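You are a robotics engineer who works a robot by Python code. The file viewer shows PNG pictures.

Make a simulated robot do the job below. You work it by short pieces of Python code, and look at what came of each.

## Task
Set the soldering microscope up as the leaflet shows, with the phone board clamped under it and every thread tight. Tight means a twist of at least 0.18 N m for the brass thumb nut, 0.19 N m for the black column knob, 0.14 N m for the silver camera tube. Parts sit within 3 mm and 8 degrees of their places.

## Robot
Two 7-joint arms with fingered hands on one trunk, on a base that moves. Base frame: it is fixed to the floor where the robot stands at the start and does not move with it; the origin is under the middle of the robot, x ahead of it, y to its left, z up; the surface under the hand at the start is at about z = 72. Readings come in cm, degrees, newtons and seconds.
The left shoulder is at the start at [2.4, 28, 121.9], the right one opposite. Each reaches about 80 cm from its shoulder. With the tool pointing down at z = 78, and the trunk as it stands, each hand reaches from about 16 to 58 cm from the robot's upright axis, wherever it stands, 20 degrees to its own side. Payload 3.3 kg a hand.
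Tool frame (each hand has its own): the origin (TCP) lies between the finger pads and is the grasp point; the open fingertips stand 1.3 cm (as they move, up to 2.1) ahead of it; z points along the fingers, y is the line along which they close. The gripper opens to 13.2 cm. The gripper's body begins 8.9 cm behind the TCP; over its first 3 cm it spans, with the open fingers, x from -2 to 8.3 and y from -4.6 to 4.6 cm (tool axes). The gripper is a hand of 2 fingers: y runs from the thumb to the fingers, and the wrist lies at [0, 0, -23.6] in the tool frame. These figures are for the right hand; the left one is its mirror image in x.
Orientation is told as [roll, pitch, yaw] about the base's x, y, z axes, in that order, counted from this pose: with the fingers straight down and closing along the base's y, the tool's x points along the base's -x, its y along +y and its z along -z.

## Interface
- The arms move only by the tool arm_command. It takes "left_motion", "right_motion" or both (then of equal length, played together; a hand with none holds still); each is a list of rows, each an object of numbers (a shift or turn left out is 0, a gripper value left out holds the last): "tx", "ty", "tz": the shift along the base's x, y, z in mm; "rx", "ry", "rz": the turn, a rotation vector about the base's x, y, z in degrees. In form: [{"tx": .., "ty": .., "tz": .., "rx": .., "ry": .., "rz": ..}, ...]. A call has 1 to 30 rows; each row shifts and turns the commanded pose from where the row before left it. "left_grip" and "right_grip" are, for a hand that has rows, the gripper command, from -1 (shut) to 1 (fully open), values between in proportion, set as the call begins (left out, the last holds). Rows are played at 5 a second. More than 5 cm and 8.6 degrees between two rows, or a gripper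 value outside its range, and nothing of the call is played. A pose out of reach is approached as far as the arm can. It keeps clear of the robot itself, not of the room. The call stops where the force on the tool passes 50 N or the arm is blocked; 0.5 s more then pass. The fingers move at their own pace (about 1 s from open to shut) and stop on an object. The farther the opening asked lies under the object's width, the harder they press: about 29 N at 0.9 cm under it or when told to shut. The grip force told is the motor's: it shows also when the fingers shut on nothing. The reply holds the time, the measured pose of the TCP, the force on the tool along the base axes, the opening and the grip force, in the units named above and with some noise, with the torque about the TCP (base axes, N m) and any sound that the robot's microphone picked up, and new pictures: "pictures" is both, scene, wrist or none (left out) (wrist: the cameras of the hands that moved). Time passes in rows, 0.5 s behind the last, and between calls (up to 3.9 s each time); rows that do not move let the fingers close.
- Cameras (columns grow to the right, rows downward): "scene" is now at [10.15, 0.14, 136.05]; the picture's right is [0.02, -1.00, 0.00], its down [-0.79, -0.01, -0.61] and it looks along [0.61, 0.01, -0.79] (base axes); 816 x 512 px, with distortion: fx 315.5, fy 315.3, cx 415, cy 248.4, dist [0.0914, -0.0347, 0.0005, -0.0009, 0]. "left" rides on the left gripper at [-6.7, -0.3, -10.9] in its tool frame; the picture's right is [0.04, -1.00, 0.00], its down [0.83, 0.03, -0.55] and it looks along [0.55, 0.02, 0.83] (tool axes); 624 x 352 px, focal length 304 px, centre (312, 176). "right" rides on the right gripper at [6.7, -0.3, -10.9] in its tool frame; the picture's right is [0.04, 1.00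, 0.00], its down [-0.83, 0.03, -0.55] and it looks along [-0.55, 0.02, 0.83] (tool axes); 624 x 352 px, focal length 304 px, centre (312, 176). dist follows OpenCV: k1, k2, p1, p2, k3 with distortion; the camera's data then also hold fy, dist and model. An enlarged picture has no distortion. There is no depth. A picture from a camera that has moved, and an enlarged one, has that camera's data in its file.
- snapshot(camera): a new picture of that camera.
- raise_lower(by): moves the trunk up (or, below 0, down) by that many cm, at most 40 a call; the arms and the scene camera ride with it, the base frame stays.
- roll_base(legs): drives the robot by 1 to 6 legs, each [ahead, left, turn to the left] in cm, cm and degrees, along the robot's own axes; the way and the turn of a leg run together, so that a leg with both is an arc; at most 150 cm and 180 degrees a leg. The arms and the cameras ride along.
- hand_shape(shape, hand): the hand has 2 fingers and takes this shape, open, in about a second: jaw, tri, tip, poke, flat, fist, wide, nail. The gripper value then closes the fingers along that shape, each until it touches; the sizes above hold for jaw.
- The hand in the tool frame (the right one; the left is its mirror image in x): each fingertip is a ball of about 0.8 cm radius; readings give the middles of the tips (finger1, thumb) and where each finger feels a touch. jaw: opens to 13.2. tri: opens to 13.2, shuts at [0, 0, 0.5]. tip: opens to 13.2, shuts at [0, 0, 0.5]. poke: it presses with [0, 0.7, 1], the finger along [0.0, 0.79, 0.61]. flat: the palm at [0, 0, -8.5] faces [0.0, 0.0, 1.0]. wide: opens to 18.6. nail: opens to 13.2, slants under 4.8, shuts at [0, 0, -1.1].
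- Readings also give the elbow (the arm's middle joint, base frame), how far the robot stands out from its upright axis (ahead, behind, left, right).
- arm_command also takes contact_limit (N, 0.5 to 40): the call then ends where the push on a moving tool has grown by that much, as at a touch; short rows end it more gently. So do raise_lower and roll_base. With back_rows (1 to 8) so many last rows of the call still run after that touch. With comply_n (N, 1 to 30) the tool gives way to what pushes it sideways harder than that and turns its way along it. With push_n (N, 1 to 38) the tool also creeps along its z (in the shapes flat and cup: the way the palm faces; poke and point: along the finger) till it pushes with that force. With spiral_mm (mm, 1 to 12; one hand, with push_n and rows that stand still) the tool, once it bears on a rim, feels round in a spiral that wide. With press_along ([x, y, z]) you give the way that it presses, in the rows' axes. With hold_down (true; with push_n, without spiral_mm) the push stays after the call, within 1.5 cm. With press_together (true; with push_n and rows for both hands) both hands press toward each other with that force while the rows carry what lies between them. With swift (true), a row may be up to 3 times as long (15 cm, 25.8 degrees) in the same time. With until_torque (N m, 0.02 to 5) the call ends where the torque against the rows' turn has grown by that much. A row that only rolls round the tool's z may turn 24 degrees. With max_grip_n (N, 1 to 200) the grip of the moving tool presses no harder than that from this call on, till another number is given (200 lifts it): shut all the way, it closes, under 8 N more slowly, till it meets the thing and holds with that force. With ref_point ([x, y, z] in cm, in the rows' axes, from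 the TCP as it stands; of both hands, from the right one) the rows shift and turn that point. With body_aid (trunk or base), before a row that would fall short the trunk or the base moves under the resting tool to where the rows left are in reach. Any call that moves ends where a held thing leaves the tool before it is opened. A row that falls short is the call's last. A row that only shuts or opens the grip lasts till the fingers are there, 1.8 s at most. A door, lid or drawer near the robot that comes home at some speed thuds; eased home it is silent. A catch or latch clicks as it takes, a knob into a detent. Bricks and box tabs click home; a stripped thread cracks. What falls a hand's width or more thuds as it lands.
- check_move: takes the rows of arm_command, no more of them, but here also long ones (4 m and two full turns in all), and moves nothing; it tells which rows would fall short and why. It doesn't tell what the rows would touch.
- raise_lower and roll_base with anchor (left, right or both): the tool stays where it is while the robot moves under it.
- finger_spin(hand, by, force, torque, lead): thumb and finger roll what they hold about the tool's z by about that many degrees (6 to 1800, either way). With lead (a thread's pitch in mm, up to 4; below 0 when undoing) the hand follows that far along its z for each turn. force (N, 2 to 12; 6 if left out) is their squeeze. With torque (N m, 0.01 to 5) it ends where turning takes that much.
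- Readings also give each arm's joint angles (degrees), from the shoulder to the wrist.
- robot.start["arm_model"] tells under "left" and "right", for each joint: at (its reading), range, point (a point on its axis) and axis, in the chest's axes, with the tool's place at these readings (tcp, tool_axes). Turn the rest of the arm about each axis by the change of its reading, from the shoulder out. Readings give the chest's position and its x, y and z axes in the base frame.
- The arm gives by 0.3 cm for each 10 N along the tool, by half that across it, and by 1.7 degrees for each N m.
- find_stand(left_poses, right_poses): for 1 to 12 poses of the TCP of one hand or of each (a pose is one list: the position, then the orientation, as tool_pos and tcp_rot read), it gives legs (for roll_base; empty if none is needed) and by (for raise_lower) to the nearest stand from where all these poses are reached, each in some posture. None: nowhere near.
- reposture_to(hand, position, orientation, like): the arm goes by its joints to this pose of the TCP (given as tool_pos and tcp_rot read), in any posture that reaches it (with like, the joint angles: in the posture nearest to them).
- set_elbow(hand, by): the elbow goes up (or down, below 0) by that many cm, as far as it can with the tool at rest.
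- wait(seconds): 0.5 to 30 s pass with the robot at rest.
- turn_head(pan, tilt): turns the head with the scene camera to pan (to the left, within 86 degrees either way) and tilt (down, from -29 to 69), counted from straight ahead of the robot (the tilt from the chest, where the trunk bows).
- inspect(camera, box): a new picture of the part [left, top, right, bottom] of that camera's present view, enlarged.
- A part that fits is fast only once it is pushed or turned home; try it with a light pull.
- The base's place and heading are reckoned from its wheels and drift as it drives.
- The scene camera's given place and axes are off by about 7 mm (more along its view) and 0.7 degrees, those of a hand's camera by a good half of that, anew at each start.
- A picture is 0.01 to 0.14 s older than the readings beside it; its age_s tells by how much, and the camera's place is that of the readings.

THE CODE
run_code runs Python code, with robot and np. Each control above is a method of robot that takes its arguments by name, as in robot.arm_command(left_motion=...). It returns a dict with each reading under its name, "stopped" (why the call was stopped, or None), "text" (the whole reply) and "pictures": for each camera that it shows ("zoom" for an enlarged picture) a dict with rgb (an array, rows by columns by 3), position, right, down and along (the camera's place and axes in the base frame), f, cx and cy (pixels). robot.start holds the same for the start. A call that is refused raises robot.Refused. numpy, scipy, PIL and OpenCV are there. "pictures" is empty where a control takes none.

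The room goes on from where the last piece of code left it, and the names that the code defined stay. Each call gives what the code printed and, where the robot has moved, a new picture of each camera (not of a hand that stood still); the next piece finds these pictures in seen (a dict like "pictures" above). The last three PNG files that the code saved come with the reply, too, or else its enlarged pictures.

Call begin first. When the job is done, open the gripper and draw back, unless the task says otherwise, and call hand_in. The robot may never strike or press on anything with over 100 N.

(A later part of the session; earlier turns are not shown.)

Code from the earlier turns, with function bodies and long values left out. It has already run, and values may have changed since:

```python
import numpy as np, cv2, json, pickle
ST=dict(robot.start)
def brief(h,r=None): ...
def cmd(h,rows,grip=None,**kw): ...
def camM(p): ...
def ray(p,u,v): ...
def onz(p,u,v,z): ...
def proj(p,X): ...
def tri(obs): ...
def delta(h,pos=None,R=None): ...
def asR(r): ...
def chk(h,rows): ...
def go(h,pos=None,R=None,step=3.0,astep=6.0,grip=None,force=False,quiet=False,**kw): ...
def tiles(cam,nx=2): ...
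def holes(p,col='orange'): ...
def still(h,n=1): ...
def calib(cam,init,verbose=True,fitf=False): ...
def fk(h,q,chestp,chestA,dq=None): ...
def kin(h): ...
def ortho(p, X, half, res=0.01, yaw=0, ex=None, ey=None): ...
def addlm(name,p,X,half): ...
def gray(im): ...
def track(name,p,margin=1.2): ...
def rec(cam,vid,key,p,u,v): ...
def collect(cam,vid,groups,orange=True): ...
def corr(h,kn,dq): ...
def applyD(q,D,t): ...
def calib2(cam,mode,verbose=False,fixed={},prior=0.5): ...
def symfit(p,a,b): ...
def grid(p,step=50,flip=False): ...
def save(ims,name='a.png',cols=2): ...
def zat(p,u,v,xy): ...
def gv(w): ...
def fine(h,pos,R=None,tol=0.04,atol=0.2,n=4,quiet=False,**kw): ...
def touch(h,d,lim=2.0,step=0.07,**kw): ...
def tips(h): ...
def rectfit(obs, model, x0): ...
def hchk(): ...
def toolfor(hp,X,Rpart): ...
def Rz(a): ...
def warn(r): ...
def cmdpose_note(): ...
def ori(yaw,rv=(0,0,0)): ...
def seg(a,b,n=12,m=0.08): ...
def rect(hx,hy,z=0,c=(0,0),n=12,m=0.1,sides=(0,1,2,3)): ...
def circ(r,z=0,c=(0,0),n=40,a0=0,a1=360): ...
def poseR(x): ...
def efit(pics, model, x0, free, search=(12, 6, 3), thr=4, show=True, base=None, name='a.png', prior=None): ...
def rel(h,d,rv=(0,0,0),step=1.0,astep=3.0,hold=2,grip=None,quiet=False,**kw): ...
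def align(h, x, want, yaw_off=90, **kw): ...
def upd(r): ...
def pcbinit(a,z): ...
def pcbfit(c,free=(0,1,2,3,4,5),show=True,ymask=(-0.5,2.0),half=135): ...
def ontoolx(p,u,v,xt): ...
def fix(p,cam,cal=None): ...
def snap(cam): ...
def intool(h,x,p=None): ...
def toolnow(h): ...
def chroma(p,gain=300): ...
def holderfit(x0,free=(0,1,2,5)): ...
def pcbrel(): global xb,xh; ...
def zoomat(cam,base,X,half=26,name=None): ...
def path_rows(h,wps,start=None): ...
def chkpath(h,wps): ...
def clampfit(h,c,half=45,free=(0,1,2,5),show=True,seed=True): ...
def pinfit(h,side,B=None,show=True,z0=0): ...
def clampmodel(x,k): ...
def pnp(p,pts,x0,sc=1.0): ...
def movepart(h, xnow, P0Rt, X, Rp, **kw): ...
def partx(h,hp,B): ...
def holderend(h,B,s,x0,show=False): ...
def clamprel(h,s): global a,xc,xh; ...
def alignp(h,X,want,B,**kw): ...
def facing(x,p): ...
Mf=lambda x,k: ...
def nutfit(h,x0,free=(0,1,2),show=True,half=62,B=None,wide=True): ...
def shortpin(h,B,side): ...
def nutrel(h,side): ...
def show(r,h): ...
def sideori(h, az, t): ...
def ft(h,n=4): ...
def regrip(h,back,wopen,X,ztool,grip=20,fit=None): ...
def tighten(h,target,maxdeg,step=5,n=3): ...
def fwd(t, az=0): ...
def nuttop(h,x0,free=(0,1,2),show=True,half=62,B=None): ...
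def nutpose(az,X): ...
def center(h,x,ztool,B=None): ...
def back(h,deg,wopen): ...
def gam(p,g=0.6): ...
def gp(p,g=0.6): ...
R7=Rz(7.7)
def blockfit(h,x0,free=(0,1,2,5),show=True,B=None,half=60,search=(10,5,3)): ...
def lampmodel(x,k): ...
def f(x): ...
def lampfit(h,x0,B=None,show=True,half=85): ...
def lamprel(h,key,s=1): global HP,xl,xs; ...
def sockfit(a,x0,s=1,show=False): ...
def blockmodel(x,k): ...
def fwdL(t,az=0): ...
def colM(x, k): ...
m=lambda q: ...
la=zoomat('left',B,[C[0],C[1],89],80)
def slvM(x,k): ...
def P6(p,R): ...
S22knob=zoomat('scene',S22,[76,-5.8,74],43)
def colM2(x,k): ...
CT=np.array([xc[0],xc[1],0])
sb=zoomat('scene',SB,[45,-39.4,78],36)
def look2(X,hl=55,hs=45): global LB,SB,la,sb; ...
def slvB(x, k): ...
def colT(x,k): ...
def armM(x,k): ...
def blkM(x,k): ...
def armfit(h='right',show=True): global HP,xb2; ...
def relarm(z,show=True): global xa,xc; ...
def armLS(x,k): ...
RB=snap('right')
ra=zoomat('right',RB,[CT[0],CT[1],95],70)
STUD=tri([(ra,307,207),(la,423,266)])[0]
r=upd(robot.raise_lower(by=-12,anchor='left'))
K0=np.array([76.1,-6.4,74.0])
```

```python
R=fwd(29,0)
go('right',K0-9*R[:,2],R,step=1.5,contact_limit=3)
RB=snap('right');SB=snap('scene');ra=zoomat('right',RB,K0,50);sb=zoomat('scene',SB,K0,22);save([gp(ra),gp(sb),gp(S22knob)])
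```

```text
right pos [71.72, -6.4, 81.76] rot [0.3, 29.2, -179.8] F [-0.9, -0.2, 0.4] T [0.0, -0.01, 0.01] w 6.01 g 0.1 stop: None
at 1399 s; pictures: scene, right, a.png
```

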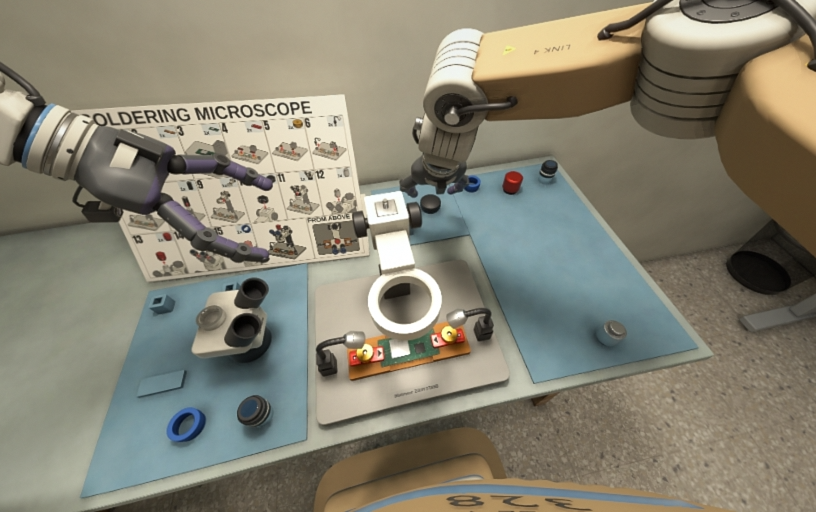

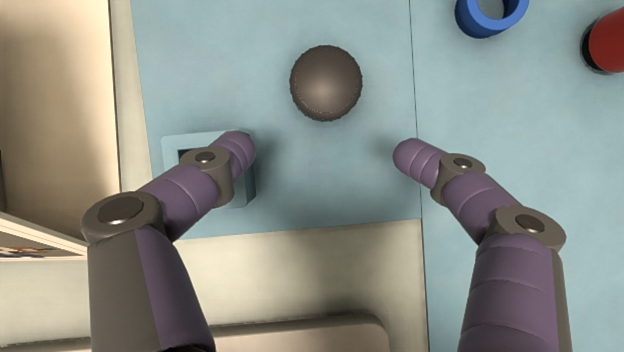

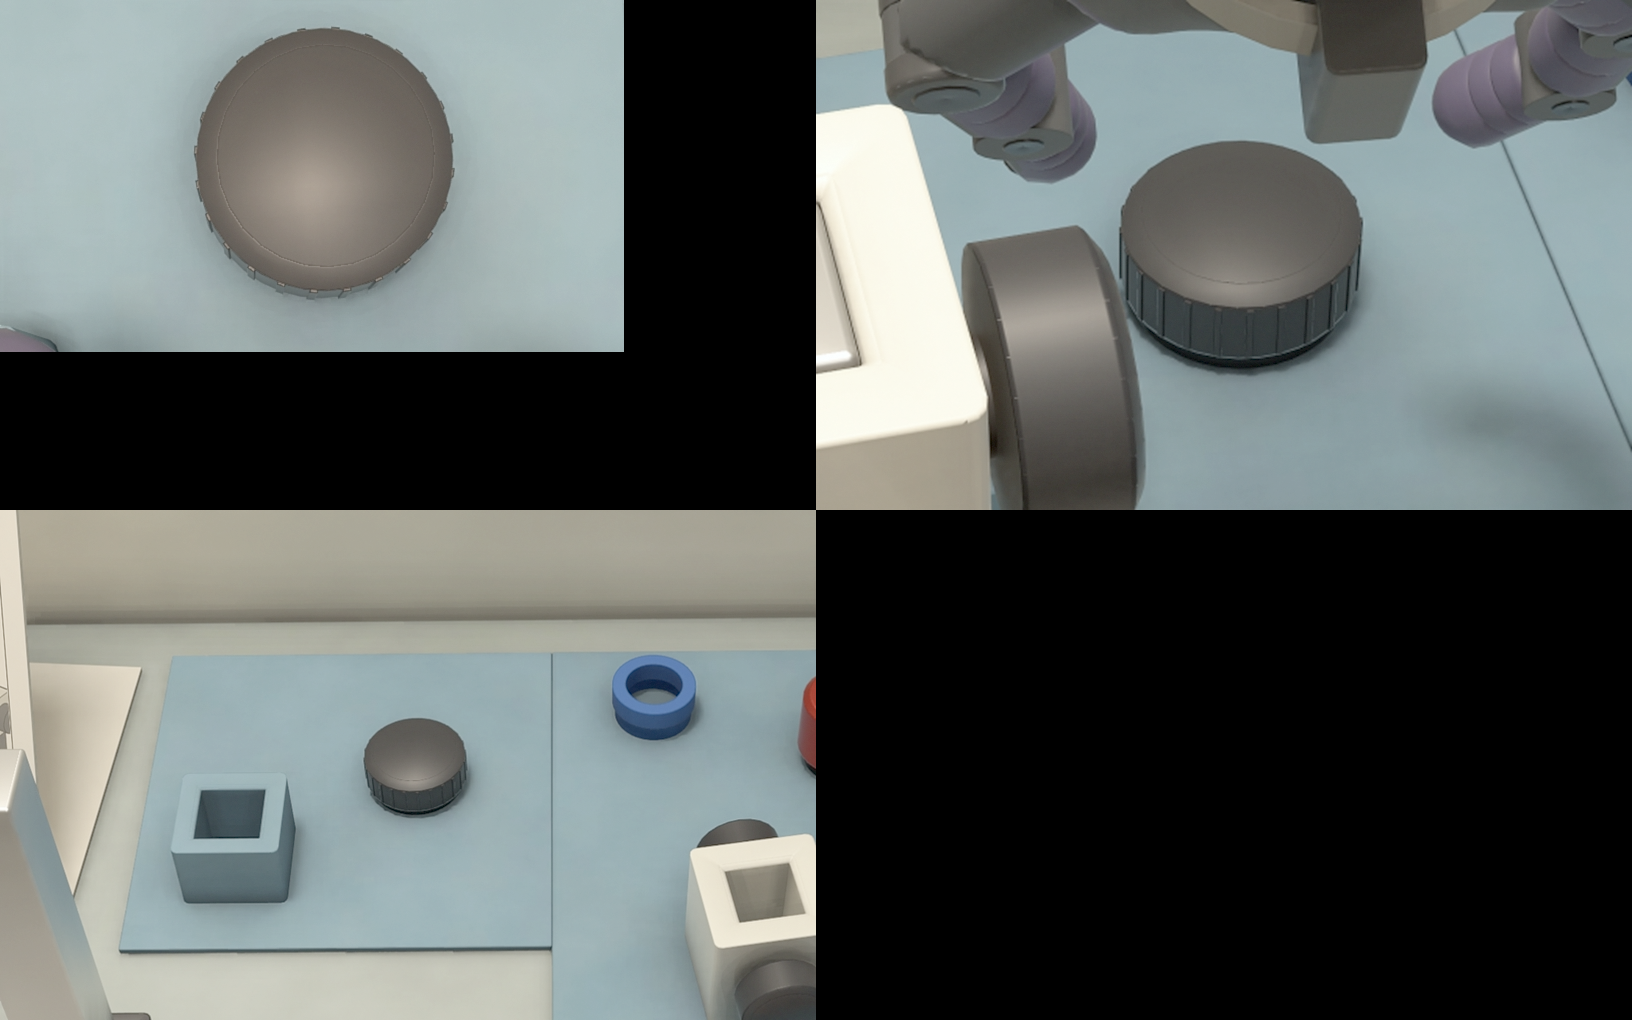

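```python
def knM(x,k):
    r,hw=x[6:8]
    if k==0: return circ(r,0,n=60)
    return np.vstack([circ(r,0,n=24,a0=110,a1=230),circ(r,-hw,n=24,a0=110,a1=230)])
X,e=tri([(ra,325,159),(sb,425,228)]);print(X,e)
xk=efit([gp(ra),gp(sb)],knM,[*X,0,0,0,2.45,1.4],(0,1,2,6,7),search=(8,4,2),thr=1.5)
print('top',tri([(ra,326,155),(sb,426,213)]),'skirt z',zat(sb,425,368,xk[:2]+2.1*np.array([-0.99,0.14])))
print('stand',onz(RB,253,131,72.5),onz(RB,162,136,76),onz(RB,237,130,76))
print(ST['right_fingertips'])
```

```text
[76.34 -6.68 74.4 ] [0.04465504786816782, 0.04465504786817282]
efit [76.27 -6.61 74.66  0.    0.    0.    2.37  1.47] n 107 med 0.49 inl 0.75
top (array([76.32, -6.68, 74.84]), [0.04969785258914252, 0.04969785258914609]) skirt z 72.65962220195563
stand [73.08 -1.57 72.5 ] [72.36  3.34 76.  ] [72.9  -1.21 76.  ]
[[-0.04, 3.77, 0.45], [0.01, -3.84, 0.5]]
at 1399 s; pictures: a.png
```

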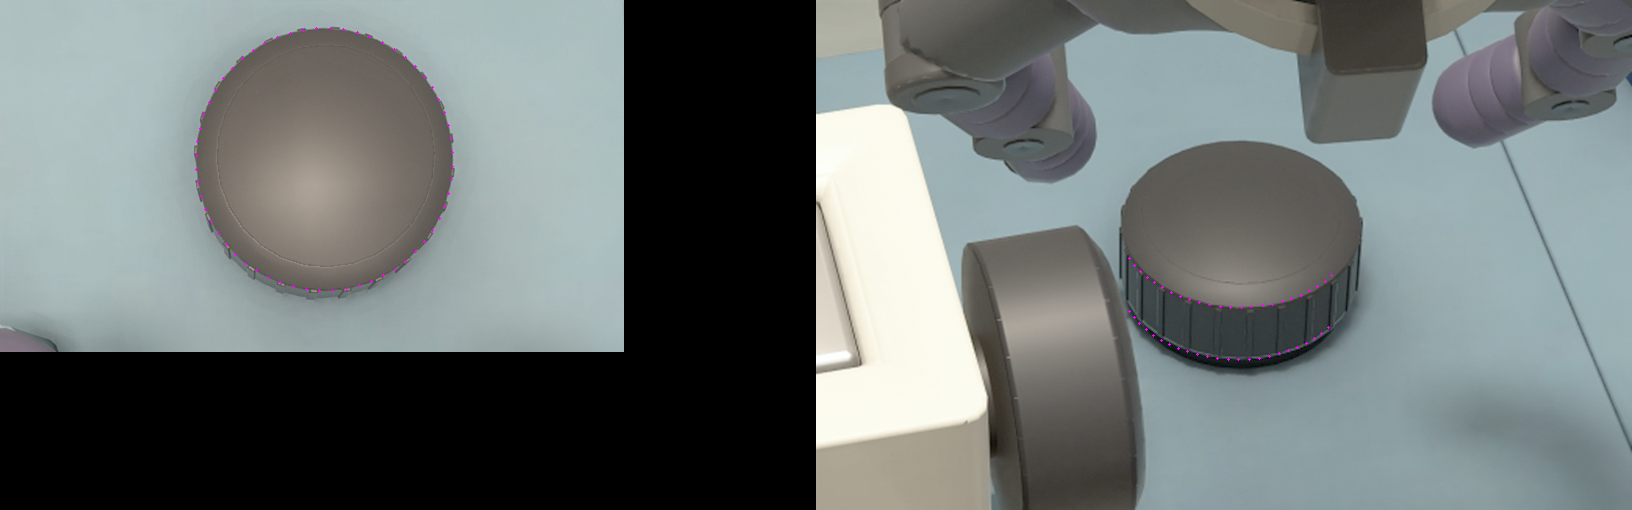

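```python
KN=xk.copy();G=np.array([76.28,-6.63,73.85])
alignp('right',G+[0,0,4],[0,-0.03,0.45],RB,step=1.0,contact_limit=3)
B=snap('right');ra=zoomat('right',B,G,70);xk=efit([gp(ra)],knM,KN,(0,1),search=(10,5,2),thr=1.5,show=False);G[:2]=xk[:2]
alignp('right',G,[0,-0.03,0.45],B,step=0.4,contact_limit=2.5)
B=snap('right');P0,Rt=B['tool'];print(Rt.T@(G-P0));d=G-(P0+Rt@np.array([0,-0.03,0.45]))
if np.linalg.norm(d)>0.12: rel('right',d,step=0.2,contact_limit=2.5)
r=cmd('right',[{'tx':0}]*8,-1,max_grip_n=5);brief('right');print(ST['right_fingertips'])
r=cmd('right',[{'tx':0}]*4,-1,max_grip_n=14);brief('right')
Bg=snap('right')
rel('right',[0,0,2],step=0.4,contact_limit=5);print(ft('right',3))
```

```text
right pos [76.39, -6.66, 78.32] rot [0.4, 29.2, -179.8] F [0.6, -0.7, 0.8] T [-0.01, -0.02, 0.01] w 6.01 g 0.0 stop: None
efit [76.27 -6.54 74.66  0.    0.    0.    2.37  1.47] n 60 med 0.58 inl 0.95
right pos [76.28, -6.67, 74.26] rot [0.4, 29.2, -179.8] F [0.3, 0.2, 0.3] T [-0.03, -0.02, -0.03] w 6.01 g 0.0 stop: None
[-0.01 -0.01  0.42]
right pos [76.28, -6.69, 74.26] rot [0.4, 29.2, -179.8] F [0.0, -1.3, 0.3] T [0.02, -0.01, 0.03] w 4.31 g 5.4 stop: None
[[-0.02, 3.04, 0.49], [0.05, -2.88, 0.45]]
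right pos [76.28, -6.69, 74.26] rot [0.4, 29.2, -179.8] F [-0.3, -0.3, 0.1] T [0.0, 0.01, 0.0] w 4.11 g 13.7 stop: None
right pos [76.2, -6.67, 76.31] rot [0.5, 29.3, -179.8] F [0.5, -0.1, -0.6] T [-0.03, -0.01, 0.04] w 4.11 g 13.8 stop: None
(array([ 0.33, -0.07, -0.2 ]), array([0.01, 0.02, 0.  ]))
at 1411 s; pictures: scene, right, 2134_zoom.png
```

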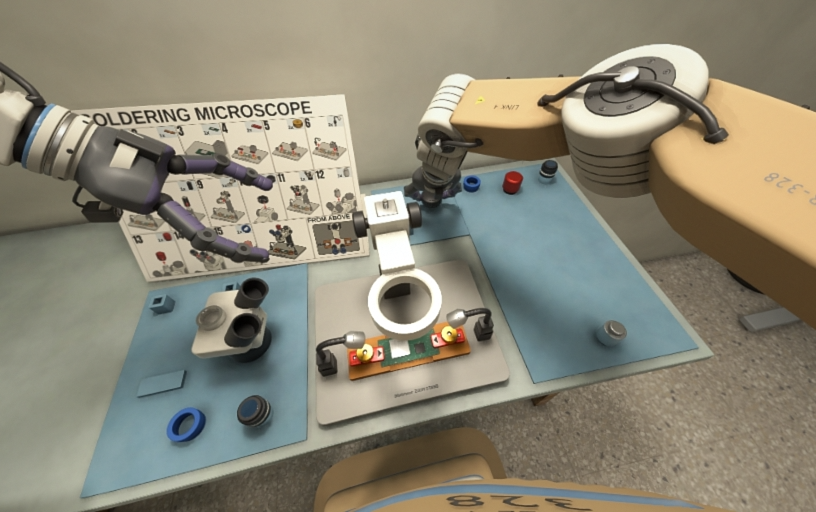

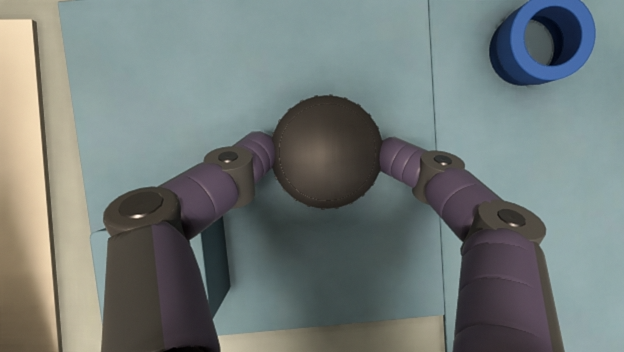

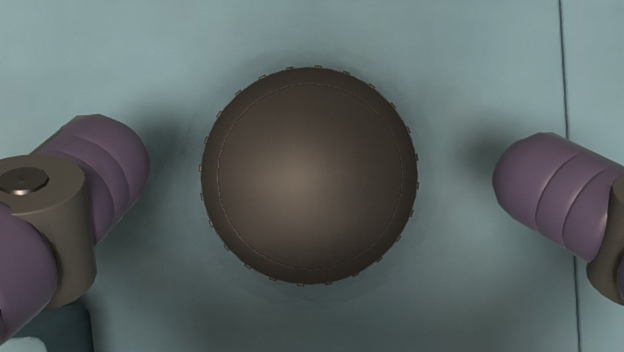

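```python
rel('right',[0,-2,4],step=1,quiet=True)
go('right',[61,-24,80],None,step=2)
go('right',[61,-24,75.0],None,step=1,contact_limit=3)
r=touch('right',[0,0,-1.3],lim=2,step=0.06);print(r['stopped'])
r=cmd('right',[{'tx':0}]*6,gv(6.2));brief('right')
rel('right',[0,0,6],step=1,contact_limit=3)
go('right',[61.2,-24,80],ori(150),step=2,astep=5)
RB=snap('right');ra=zoomat('right',RB,[61.2,-24,74],55)
def knV(x,k): return circ(2.37,0,n=60)
xk=efit([gp(ra)],knV,[61.2,-24,74.55,0,0,0],(0,1),search=(24,12,5,2),thr=1.5)
```

```text
right pos [61.18, -24.0, 79.86] rot [0.3, 29.3, -179.8] F [-0.2, 0.2, 0.2] T [-0.02, 0.01, 0.01] w 4.11 g 14.6 stop: None
right pos [60.88, -24.03, 75.0] rot [0.3, 29.3, -179.8] F [0.2, 0.0, -0.7] T [0.01, 0.01, -0.02] w 4.11 g 13.9 stop: None
right pos [60.99, -24.01, 74.31] rot [0.4, 29.3, -179.9] F [0.2, -0.8, 1.7] T [-0.02, 0.01, -0.01] w 4.11 g 13.9 stop: stopped in row 16 (right hand): the force on the tool changed by as much as was asked; the commanded pose now lies on the row's line, as far along as the tool got
stopped in row 16 (right hand): the force on the tool changed by as much as was asked; the commanded pose now lies on the row's line, as far along as the tool got
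right pos [60.98, -24.01, 74.28] rot [0.4, 29.3, -179.9] F [0.3, -0.1, 0.2] T [0.0, 0.02, 0.01] w 6.25 g 0.0 stop: None
right pos [61.05, -23.94, 80.29] rot [0.3, 29.3, -179.9] F [-1.1, -0.1, 0.3] T [0.01, 0.01, 0.03] w 6.25 g 0.1 stop: None
right pos [61.22, -24.03, 80.05] rot [-0.3, -0.1, 150.2] F [-0.1, 0.4, -0.1] T [0.03, 0.01, 0.01] w 6.25 g 0.0 stop: None
efit [ 61.08 -23.92  74.55   0.     0.     0.  ] n 57 med 0.55 inl 0.89
at 1429 s; pictures: scene, right, a.png
```

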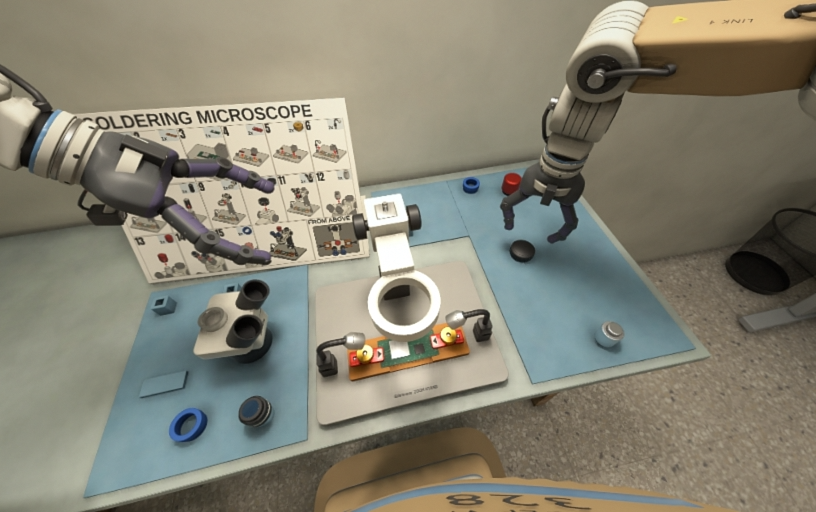

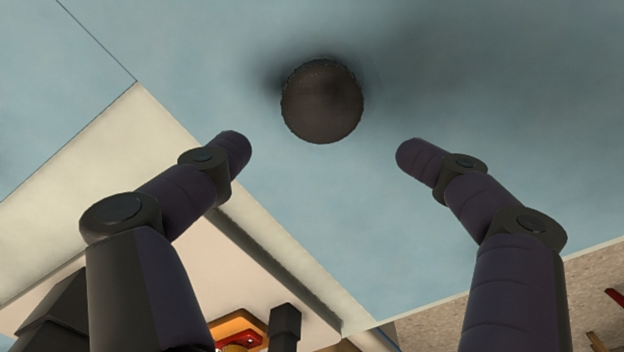

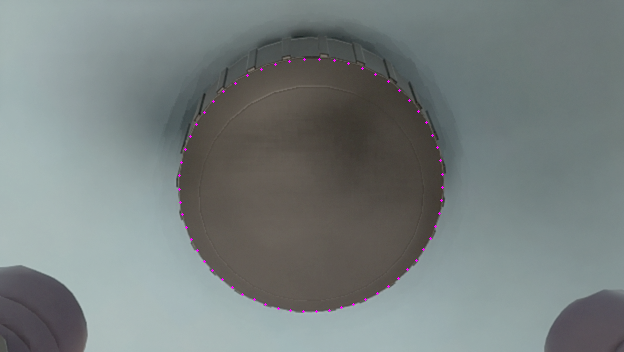

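```python
G=np.array([xk[0],xk[1],73.92])
alignp('right',G+[0,0,1.5],[0,-0.03,0.45],RB,step=0.8,contact_limit=3)
for i in range(2):
    B=snap('right');ra=zoomat('right',B,G,80);xk=efit([gp(ra)],knV,xk,(0,1),search=(10,5,2),thr=1.5,show=False);G[:2]=xk[:2]
    P0,Rt=B['tool'];print(Rt.T@(G-P0));d=G-(P0+Rt@np.array([0,-0.03,0.45]))
    if np.linalg.norm(d)>0.08: rel('right',d,step=0.3,contact_limit=2.5)
r=cmd('right',[{'tx':0}]*8,-1,max_grip_n=5);brief('right');print(ST['right_fingertips'])
r=cmd('right',[{'tx':0}]*4,-1,max_grip_n=16);brief('right')
B=snap('right');ra=zoomat('right',B,G,80);xk=efit([gp(ra)],knV,xk,(0,1),search=(10,5,2),thr=1.5,show=False);HP=intool('right',xk,B);print(HP[0]);o=efit.ov
rel('right',[0,0,5],step=0.6,contact_limit=5)
B=snap('right');ra=zoomat('right',B,B['tool'][0],80);xk=efit([gp(ra)],knV,partx('right',HP,B),(0,1),search=(6,3,2),thr=1.5,show=False);print(intool('right',xk,B)[0]);save(o+efit.ov)
```

```text
right pos [61.33, -24.11, 75.88] rot [-0.2, 0.1, 150.2] F [0.6, -0.5, -0.4] T [0.02, 0.03, 0.04] w 6.25 g 0.0 stop: None
efit [ 61.09 -23.9   74.55   0.     0.     0.  ] n 58 med 0.66 inl 0.78
[-0.02 -0.03  1.97]
right pos [61.29, -24.0, 74.42] rot [-0.2, 0.1, 150.2] F [-0.3, 0.3, -0.2] T [0.02, -0.04, -0.01] w 6.25 g 0.1 stop: None
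efit [ 61.29 -24.02  74.55   0.     0.     0.  ] n 59 med 0.37 inl 0.9
[ 0.17 -0.08  0.34]
right pos [61.47, -24.11, 74.55] rot [-0.2, 0.1, 150.2] F [0.5, 0.0, -0.3] T [0.03, 0.01, 0.0] w 6.25 g 0.1 stop: None
right pos [61.47, -24.12, 74.54] rot [-0.2, 0.0, 150.3] F [-0.1, -0.5, -1.1] T [0.01, 0.01, 0.01] w 4.2 g 5.1 stop: None
[[0.02, 2.94, 0.41], [-0.05, -2.9, 0.49]]
right pos [61.47, -24.11, 74.54] rot [-0.2, 0.0, 150.3] F [-0.1, 0.3, 0.0] T [0.0, 0.0, 0.01] w 4.16 g 15.9 stop: None
efit [ 61.07 -24.02  74.55   0.     0.     0.  ] n 59 med 0.54 inl 0.78
[-0.21  0.08 -0.11]
right pos [61.53, -24.21, 79.46] rot [-0.2, 0.0, 150.3] F [-0.3, 0.7, -1.1] T [0.06, -0.02, 0.0] w 4.16 g 16.3 stop: None
efit [ 61.04 -24.06  79.51   0.     0.02   0.05] n 59 med 0.64 inl 0.73
[-0.21  0.08 -0.11]
at 1440 s; pictures: scene, right, a.png
```

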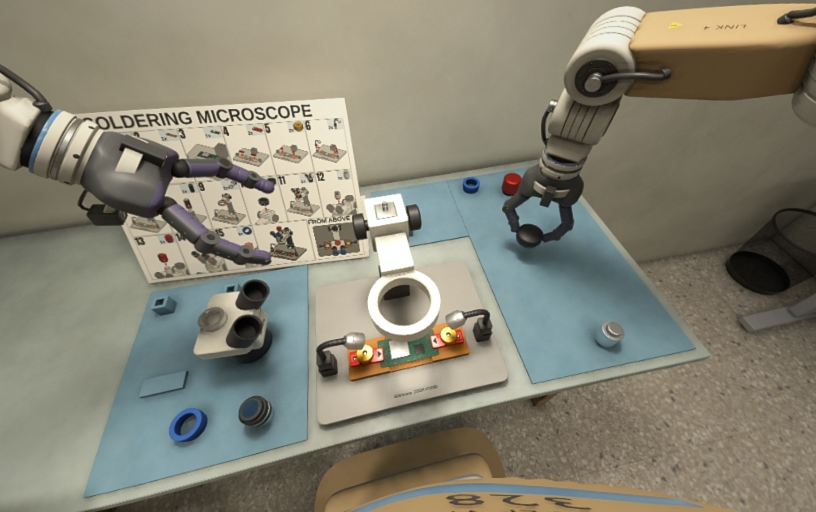

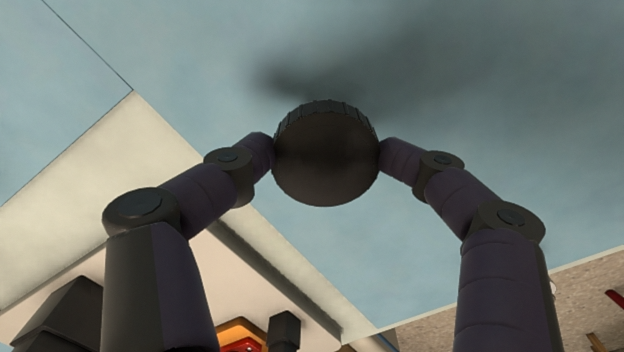

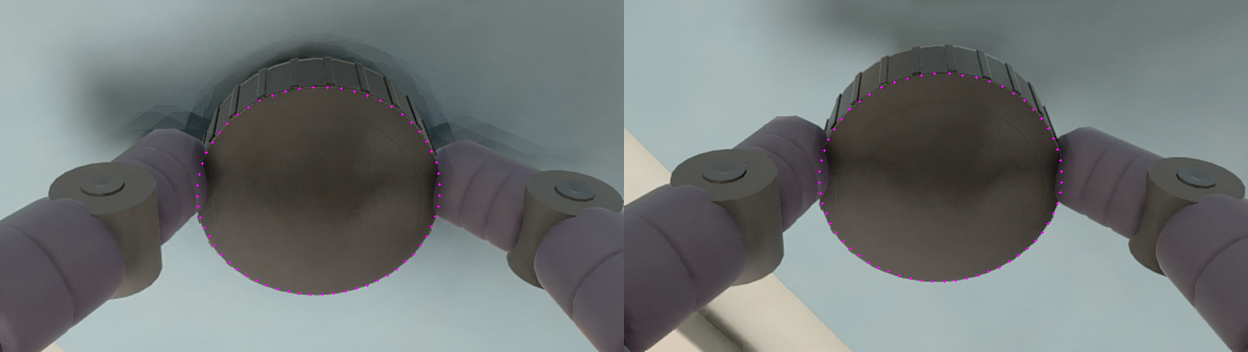

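```python
HP=intool('right',xk,B)
r=upd(robot.raise_lower(by=12,anchor='left'));brief('right');brief('left')
go('right',[59,-16,101],ori(170),step=2,astep=4)
Rk=ori(187.7);pT=STUD+[0,0,3.3]-Rk@HP[0]
chkpath('right',[(pT+[0,0,1],Rk),(pT-[0,0,2],Rk),(pT-[0,0,2],ori(100)),(pT-[0,0,2],ori(10)),(pT-[0,0,2],ori(-60))])
go('right',pT+[0,0,1],Rk,step=1.5,astep=4,contact_limit=3)
go('right',pT,Rk,step=0.5,contact_limit=2)
look2([STUD[0],STUD[1],96.5],35,28);save([gp(la),gp(sb)]);print(ST['right_joint angles'])
```

```text
right pos [61.42, -24.31, 91.5] rot [-0.2, 0.0, 150.3] F [0.7, -0.3, -0.7] T [-0.03, -0.01, 0.05] w 4.16 g 16.0 stop: None
left pos [52.73, 18.03, 97.09] rot [0.2, 44.7, 98.2] F [-0.9, -0.4, 0.4] T [-0.02, -0.03, -0.01] w 10.47 g 0.0 stop: None
right pos [58.98, -15.82, 101.01] rot [0.2, 0.0, 169.8] F [-0.1, 1.2, 0.3] T [0.0, -0.02, 0.02] w 4.16 g 16.2 stop: None
every row is in reach
right pos [55.21, 3.07, 100.3] rot [-0.5, 0.0, -172.2] F [-0.5, 0.5, -1.3] T [-0.02, 0.0, 0.0] w 4.16 g 16.2 stop: None
right pos [54.95, 3.05, 99.4] rot [-0.1, -0.1, -172.3] F [-0.6, -0.4, -1.6] T [-0.02, -0.01, -0.03] w 4.16 g 16.0 stop: None
[111.8, -11.9, -118.9, 65.0, -67.7, 32.4, -102.4]
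at 1454 s; pictures: scene, right, a.png
```

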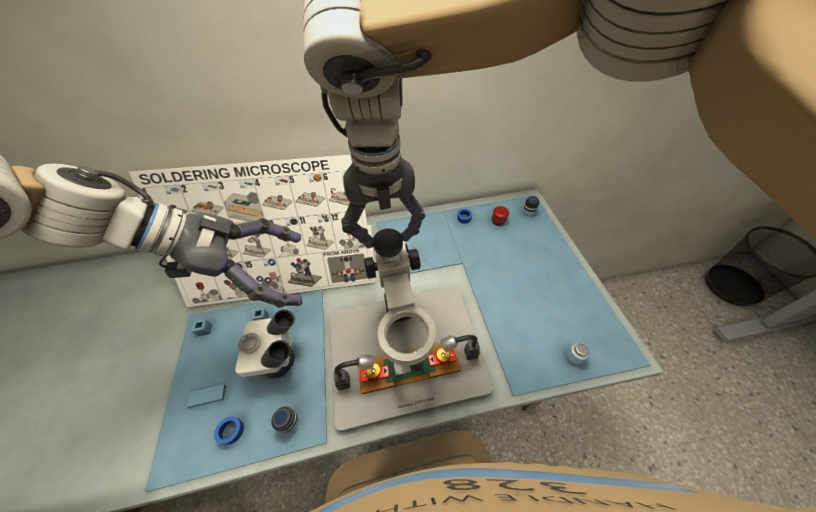

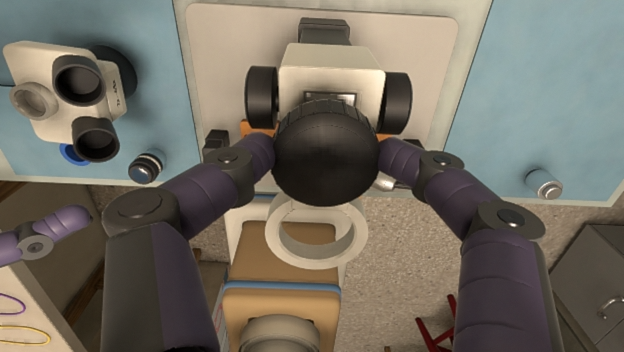

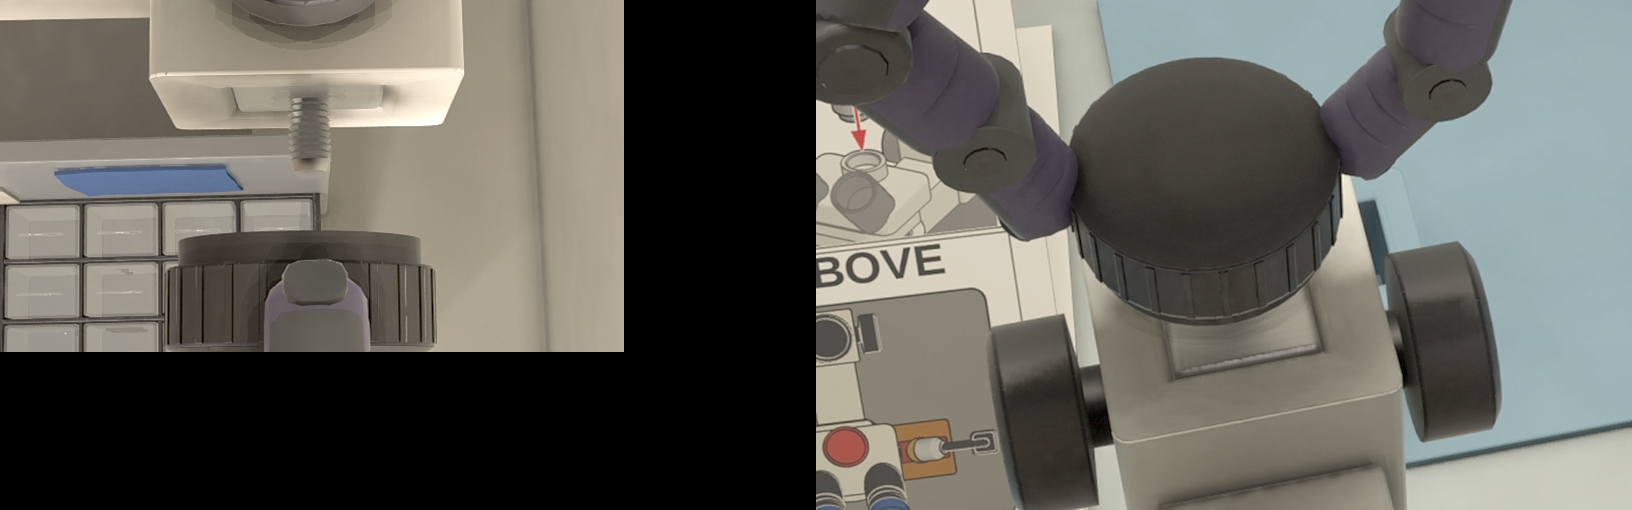

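```python
def knobrel(show=True):
    global la,sb,ra,RB
    RB=snap('right');ra=zoomat('right',RB,[STUD[0],STUD[1],96.5],75)
    xk=efit([gp(ra)],knV,partx('right',HP,RB),(0,1),search=(6,3,2),thr=1.5,show=False);o1=efit.ov
    def bM(x,k): return np.vstack([rect(2.72,2.72,-0.05,n=12,m=0.15,sides=(3,)),seg([0.5,2.72,-0.05],[2.3,2.72,-0.05]),seg([0.5,-2.72,-0.05],[2.3,-2.72,-0.05])])
    xb=efit([ra],bM,[STUD[0],STUD[1],95.05,0,0,7.7],(0,1,5),search=(12,6,3),thr=1.5,show=False);o2=efit.ov
    print('right: d',R7.T@(xb[:3]-xk[:3]))
    def kS(x,k): return np.vstack([circ(2.37,0,n=24,a0=110,a1=250),circ(2.37,0,n=24,a0=-70,a1=70)])
    xk2=efit([gp(sb)],kS,xk,(0,1),search=(16,8,4,2),thr=1.5,show=False);o3=efit.ov
    def bS(x,k): return np.vstack([rect(2.72,2.72,-0.05,n=12,m=0.15,sides=(1,)),seg([-0.5,2.72,-0.05],[-2.3,2.72,-0.05]),seg([-0.5,-2.72,-0.05],[-2.3,-2.72,-0.05])])
    xb2=efit([gp(sb)],bS,xb,(0,1),search=(16,8,4,2),thr=1.5,show=False);o4=efit.ov
    print('scene: d',R7.T@(xb2[:3]-xk2[:3]))
    save([np.maximum(o1[0],o2[0]),np.maximum(o3[0],o4[0]),gp(la)])
knobrel()
```

```text
efit [54.55  3.02 99.49 -0.07  0.35 37.48] n 45 med 0.68 inl 0.8
efit [54.76  2.78 95.05  0.    0.    7.31] n 36 med 0.31 inl 1.0
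right: d [ 0.18 -0.27 -4.44]
efit [54.55  3.06 99.49 -0.07  0.35 37.48] n 36 med 0.46 inl 0.81
efit [54.87  2.8  95.05  0.    0.    7.31] n 36 med 0.32 inl 0.97
scene: d [ 0.28 -0.3  -4.44]
at 1454 s; pictures: a.png
```

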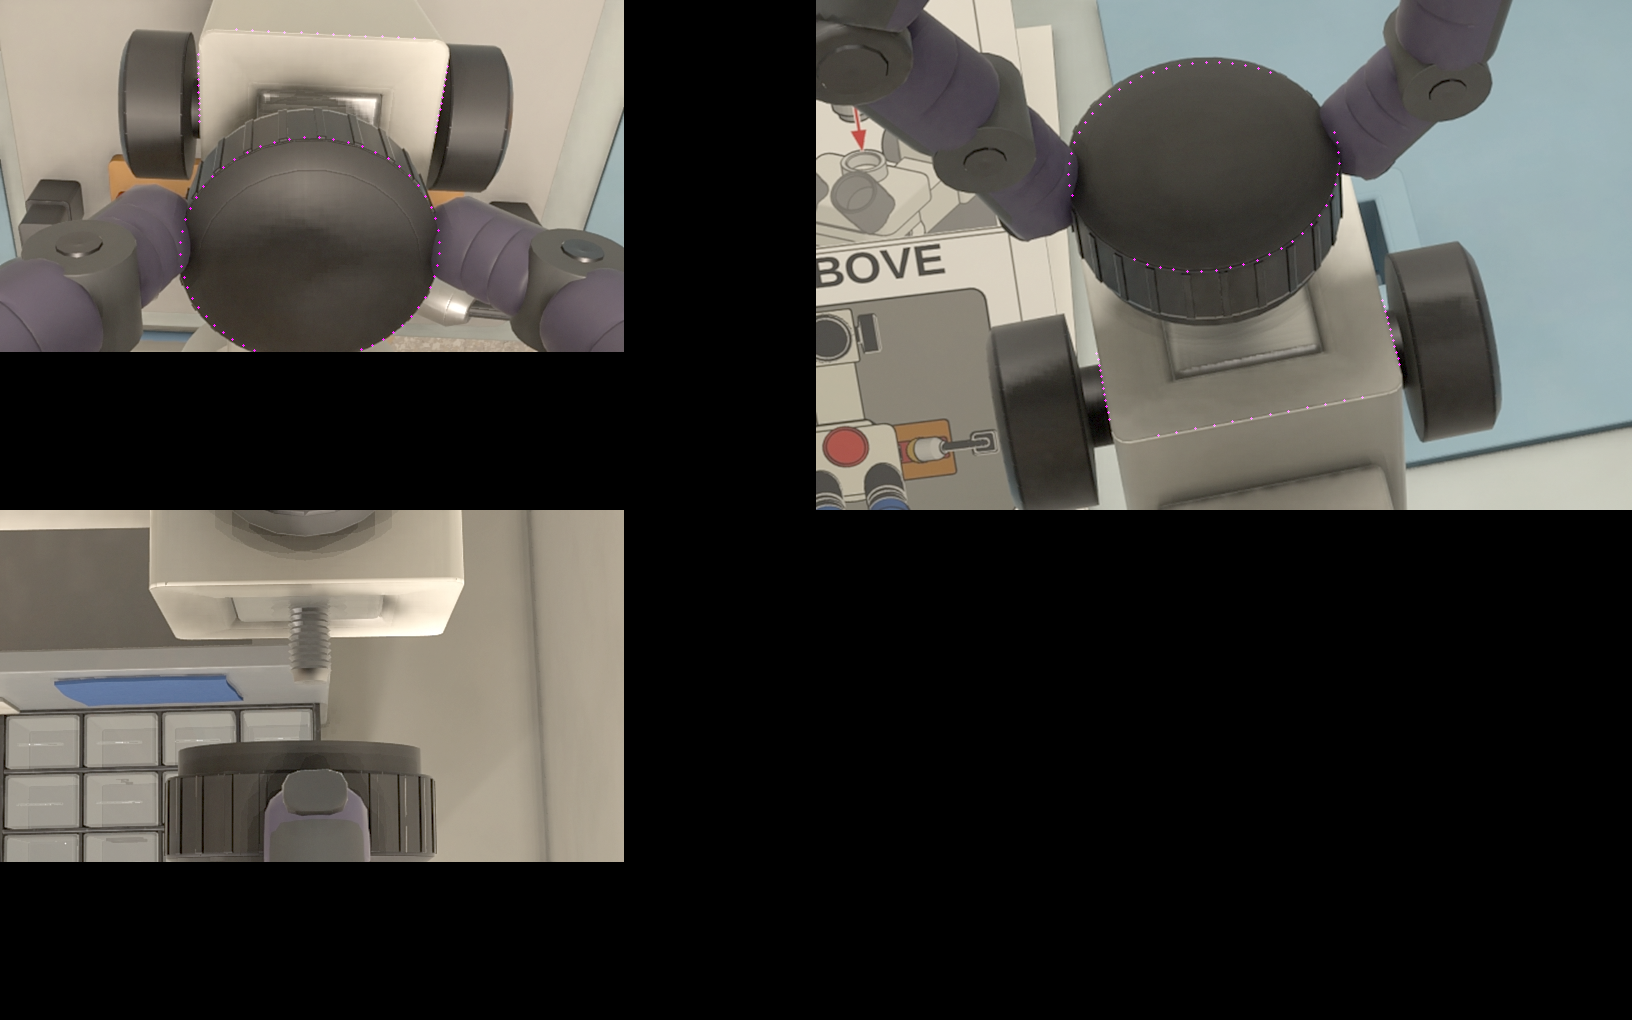

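```python
rel('right',R7@[0.24,-0.28,0]+[0,0,-0.85],step=0.25,contact_limit=2)
look2([STUD[0],STUD[1],96.5],35,28);knobrel()
```

```text
right pos [55.24, 2.71, 98.69] rot [-0.1, -0.2, -172.3] F [-0.1, 0.6, 0.3] T [-0.01, 0.05, -0.01] w 4.16 g 16.4 stop: None
efit [54.7   2.69 98.67 -0.12  0.25 37.52] n 59 med 0.88 inl 0.71
efit [54.72  2.75 95.05  0.    0.    7.46] n 36 med 0.08 inl 1.0
right: d [ 0.02  0.06 -3.62]
efit [54.76  2.7  98.67 -0.12  0.25 37.52] n 38 med 0.81 inl 0.76
efit [54.88  2.8  95.05  0.    0.    7.46] n 36 med 0.13 inl 1.0
scene: d [ 0.13  0.08 -3.62]
at 1456 s; pictures: scene, right, a.png
```

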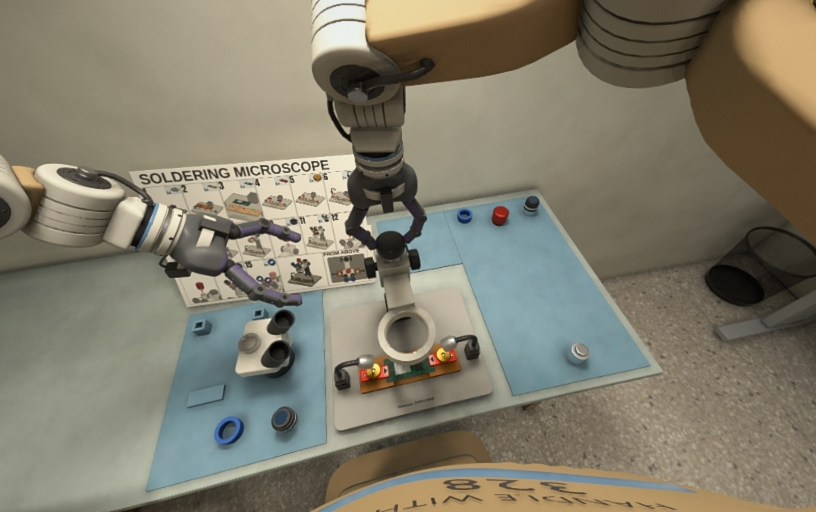

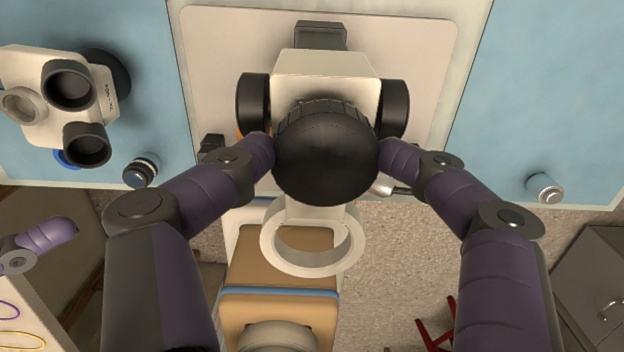

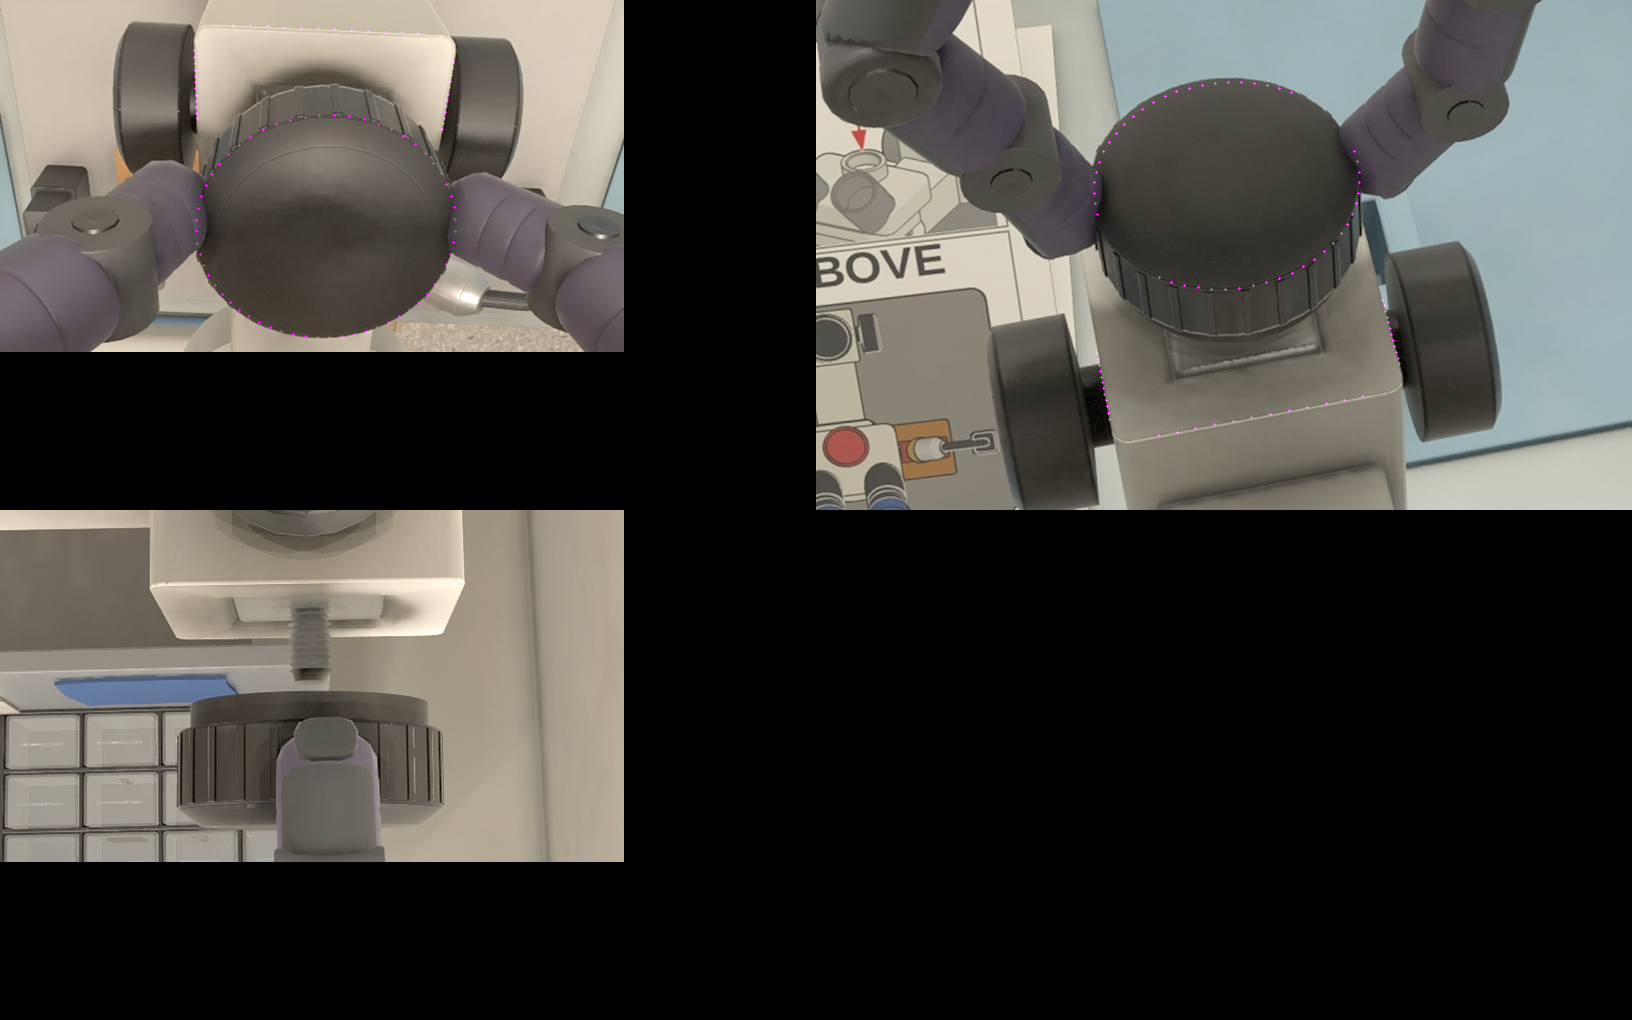

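```python
rel('right',R7@[0.05,0.06,0]+[0,0,-0.1],quiet=True)
r=touch('right',[0,0,-1.6],lim=2,step=0.05);print(r['stopped']);print(ft('right',3))
look2([STUD[0],STUD[1],96.5],35,28);knobrel()
```

```text
right pos [55.13, 2.73, 97.44] rot [0.2, -0.2, -172.4] F [0.1, 1.0, -0.6] T [-0.02, -0.01, -0.02] w 4.17 g 16.4 stop: stopped in row 23 (right hand): the force on the tool changed by as much as was asked; the commanded pose now lies on the row's line, as far along as the tool got
stopped in row 23 (right hand): the force on the tool changed by as much as was asked; the commanded pose now lies on the row's line, as far along as the tool got
(array([-0.27,  0.33, -1.07]), array([-0.02, -0.  , -0.02]))
efit [54.77  2.73 97.41 -0.12  0.37 37.43] n 55 med 0.39 inl 0.82
efit [54.77  2.76 95.05  0.    0.    7.15] n 36 med 0.08 inl 1.0
right: d [ 0.01  0.03 -2.36]
efit [54.87  2.71 97.41 -0.12  0.37 37.43] n 41 med 0.94 inl 0.71
efit [54.85  2.77 95.05  0.    0.    7.15] n 35 med 0.16 inl 1.0
scene: d [-0.01  0.06 -2.36]
at 1462 s; pictures: scene, right, a.png
```

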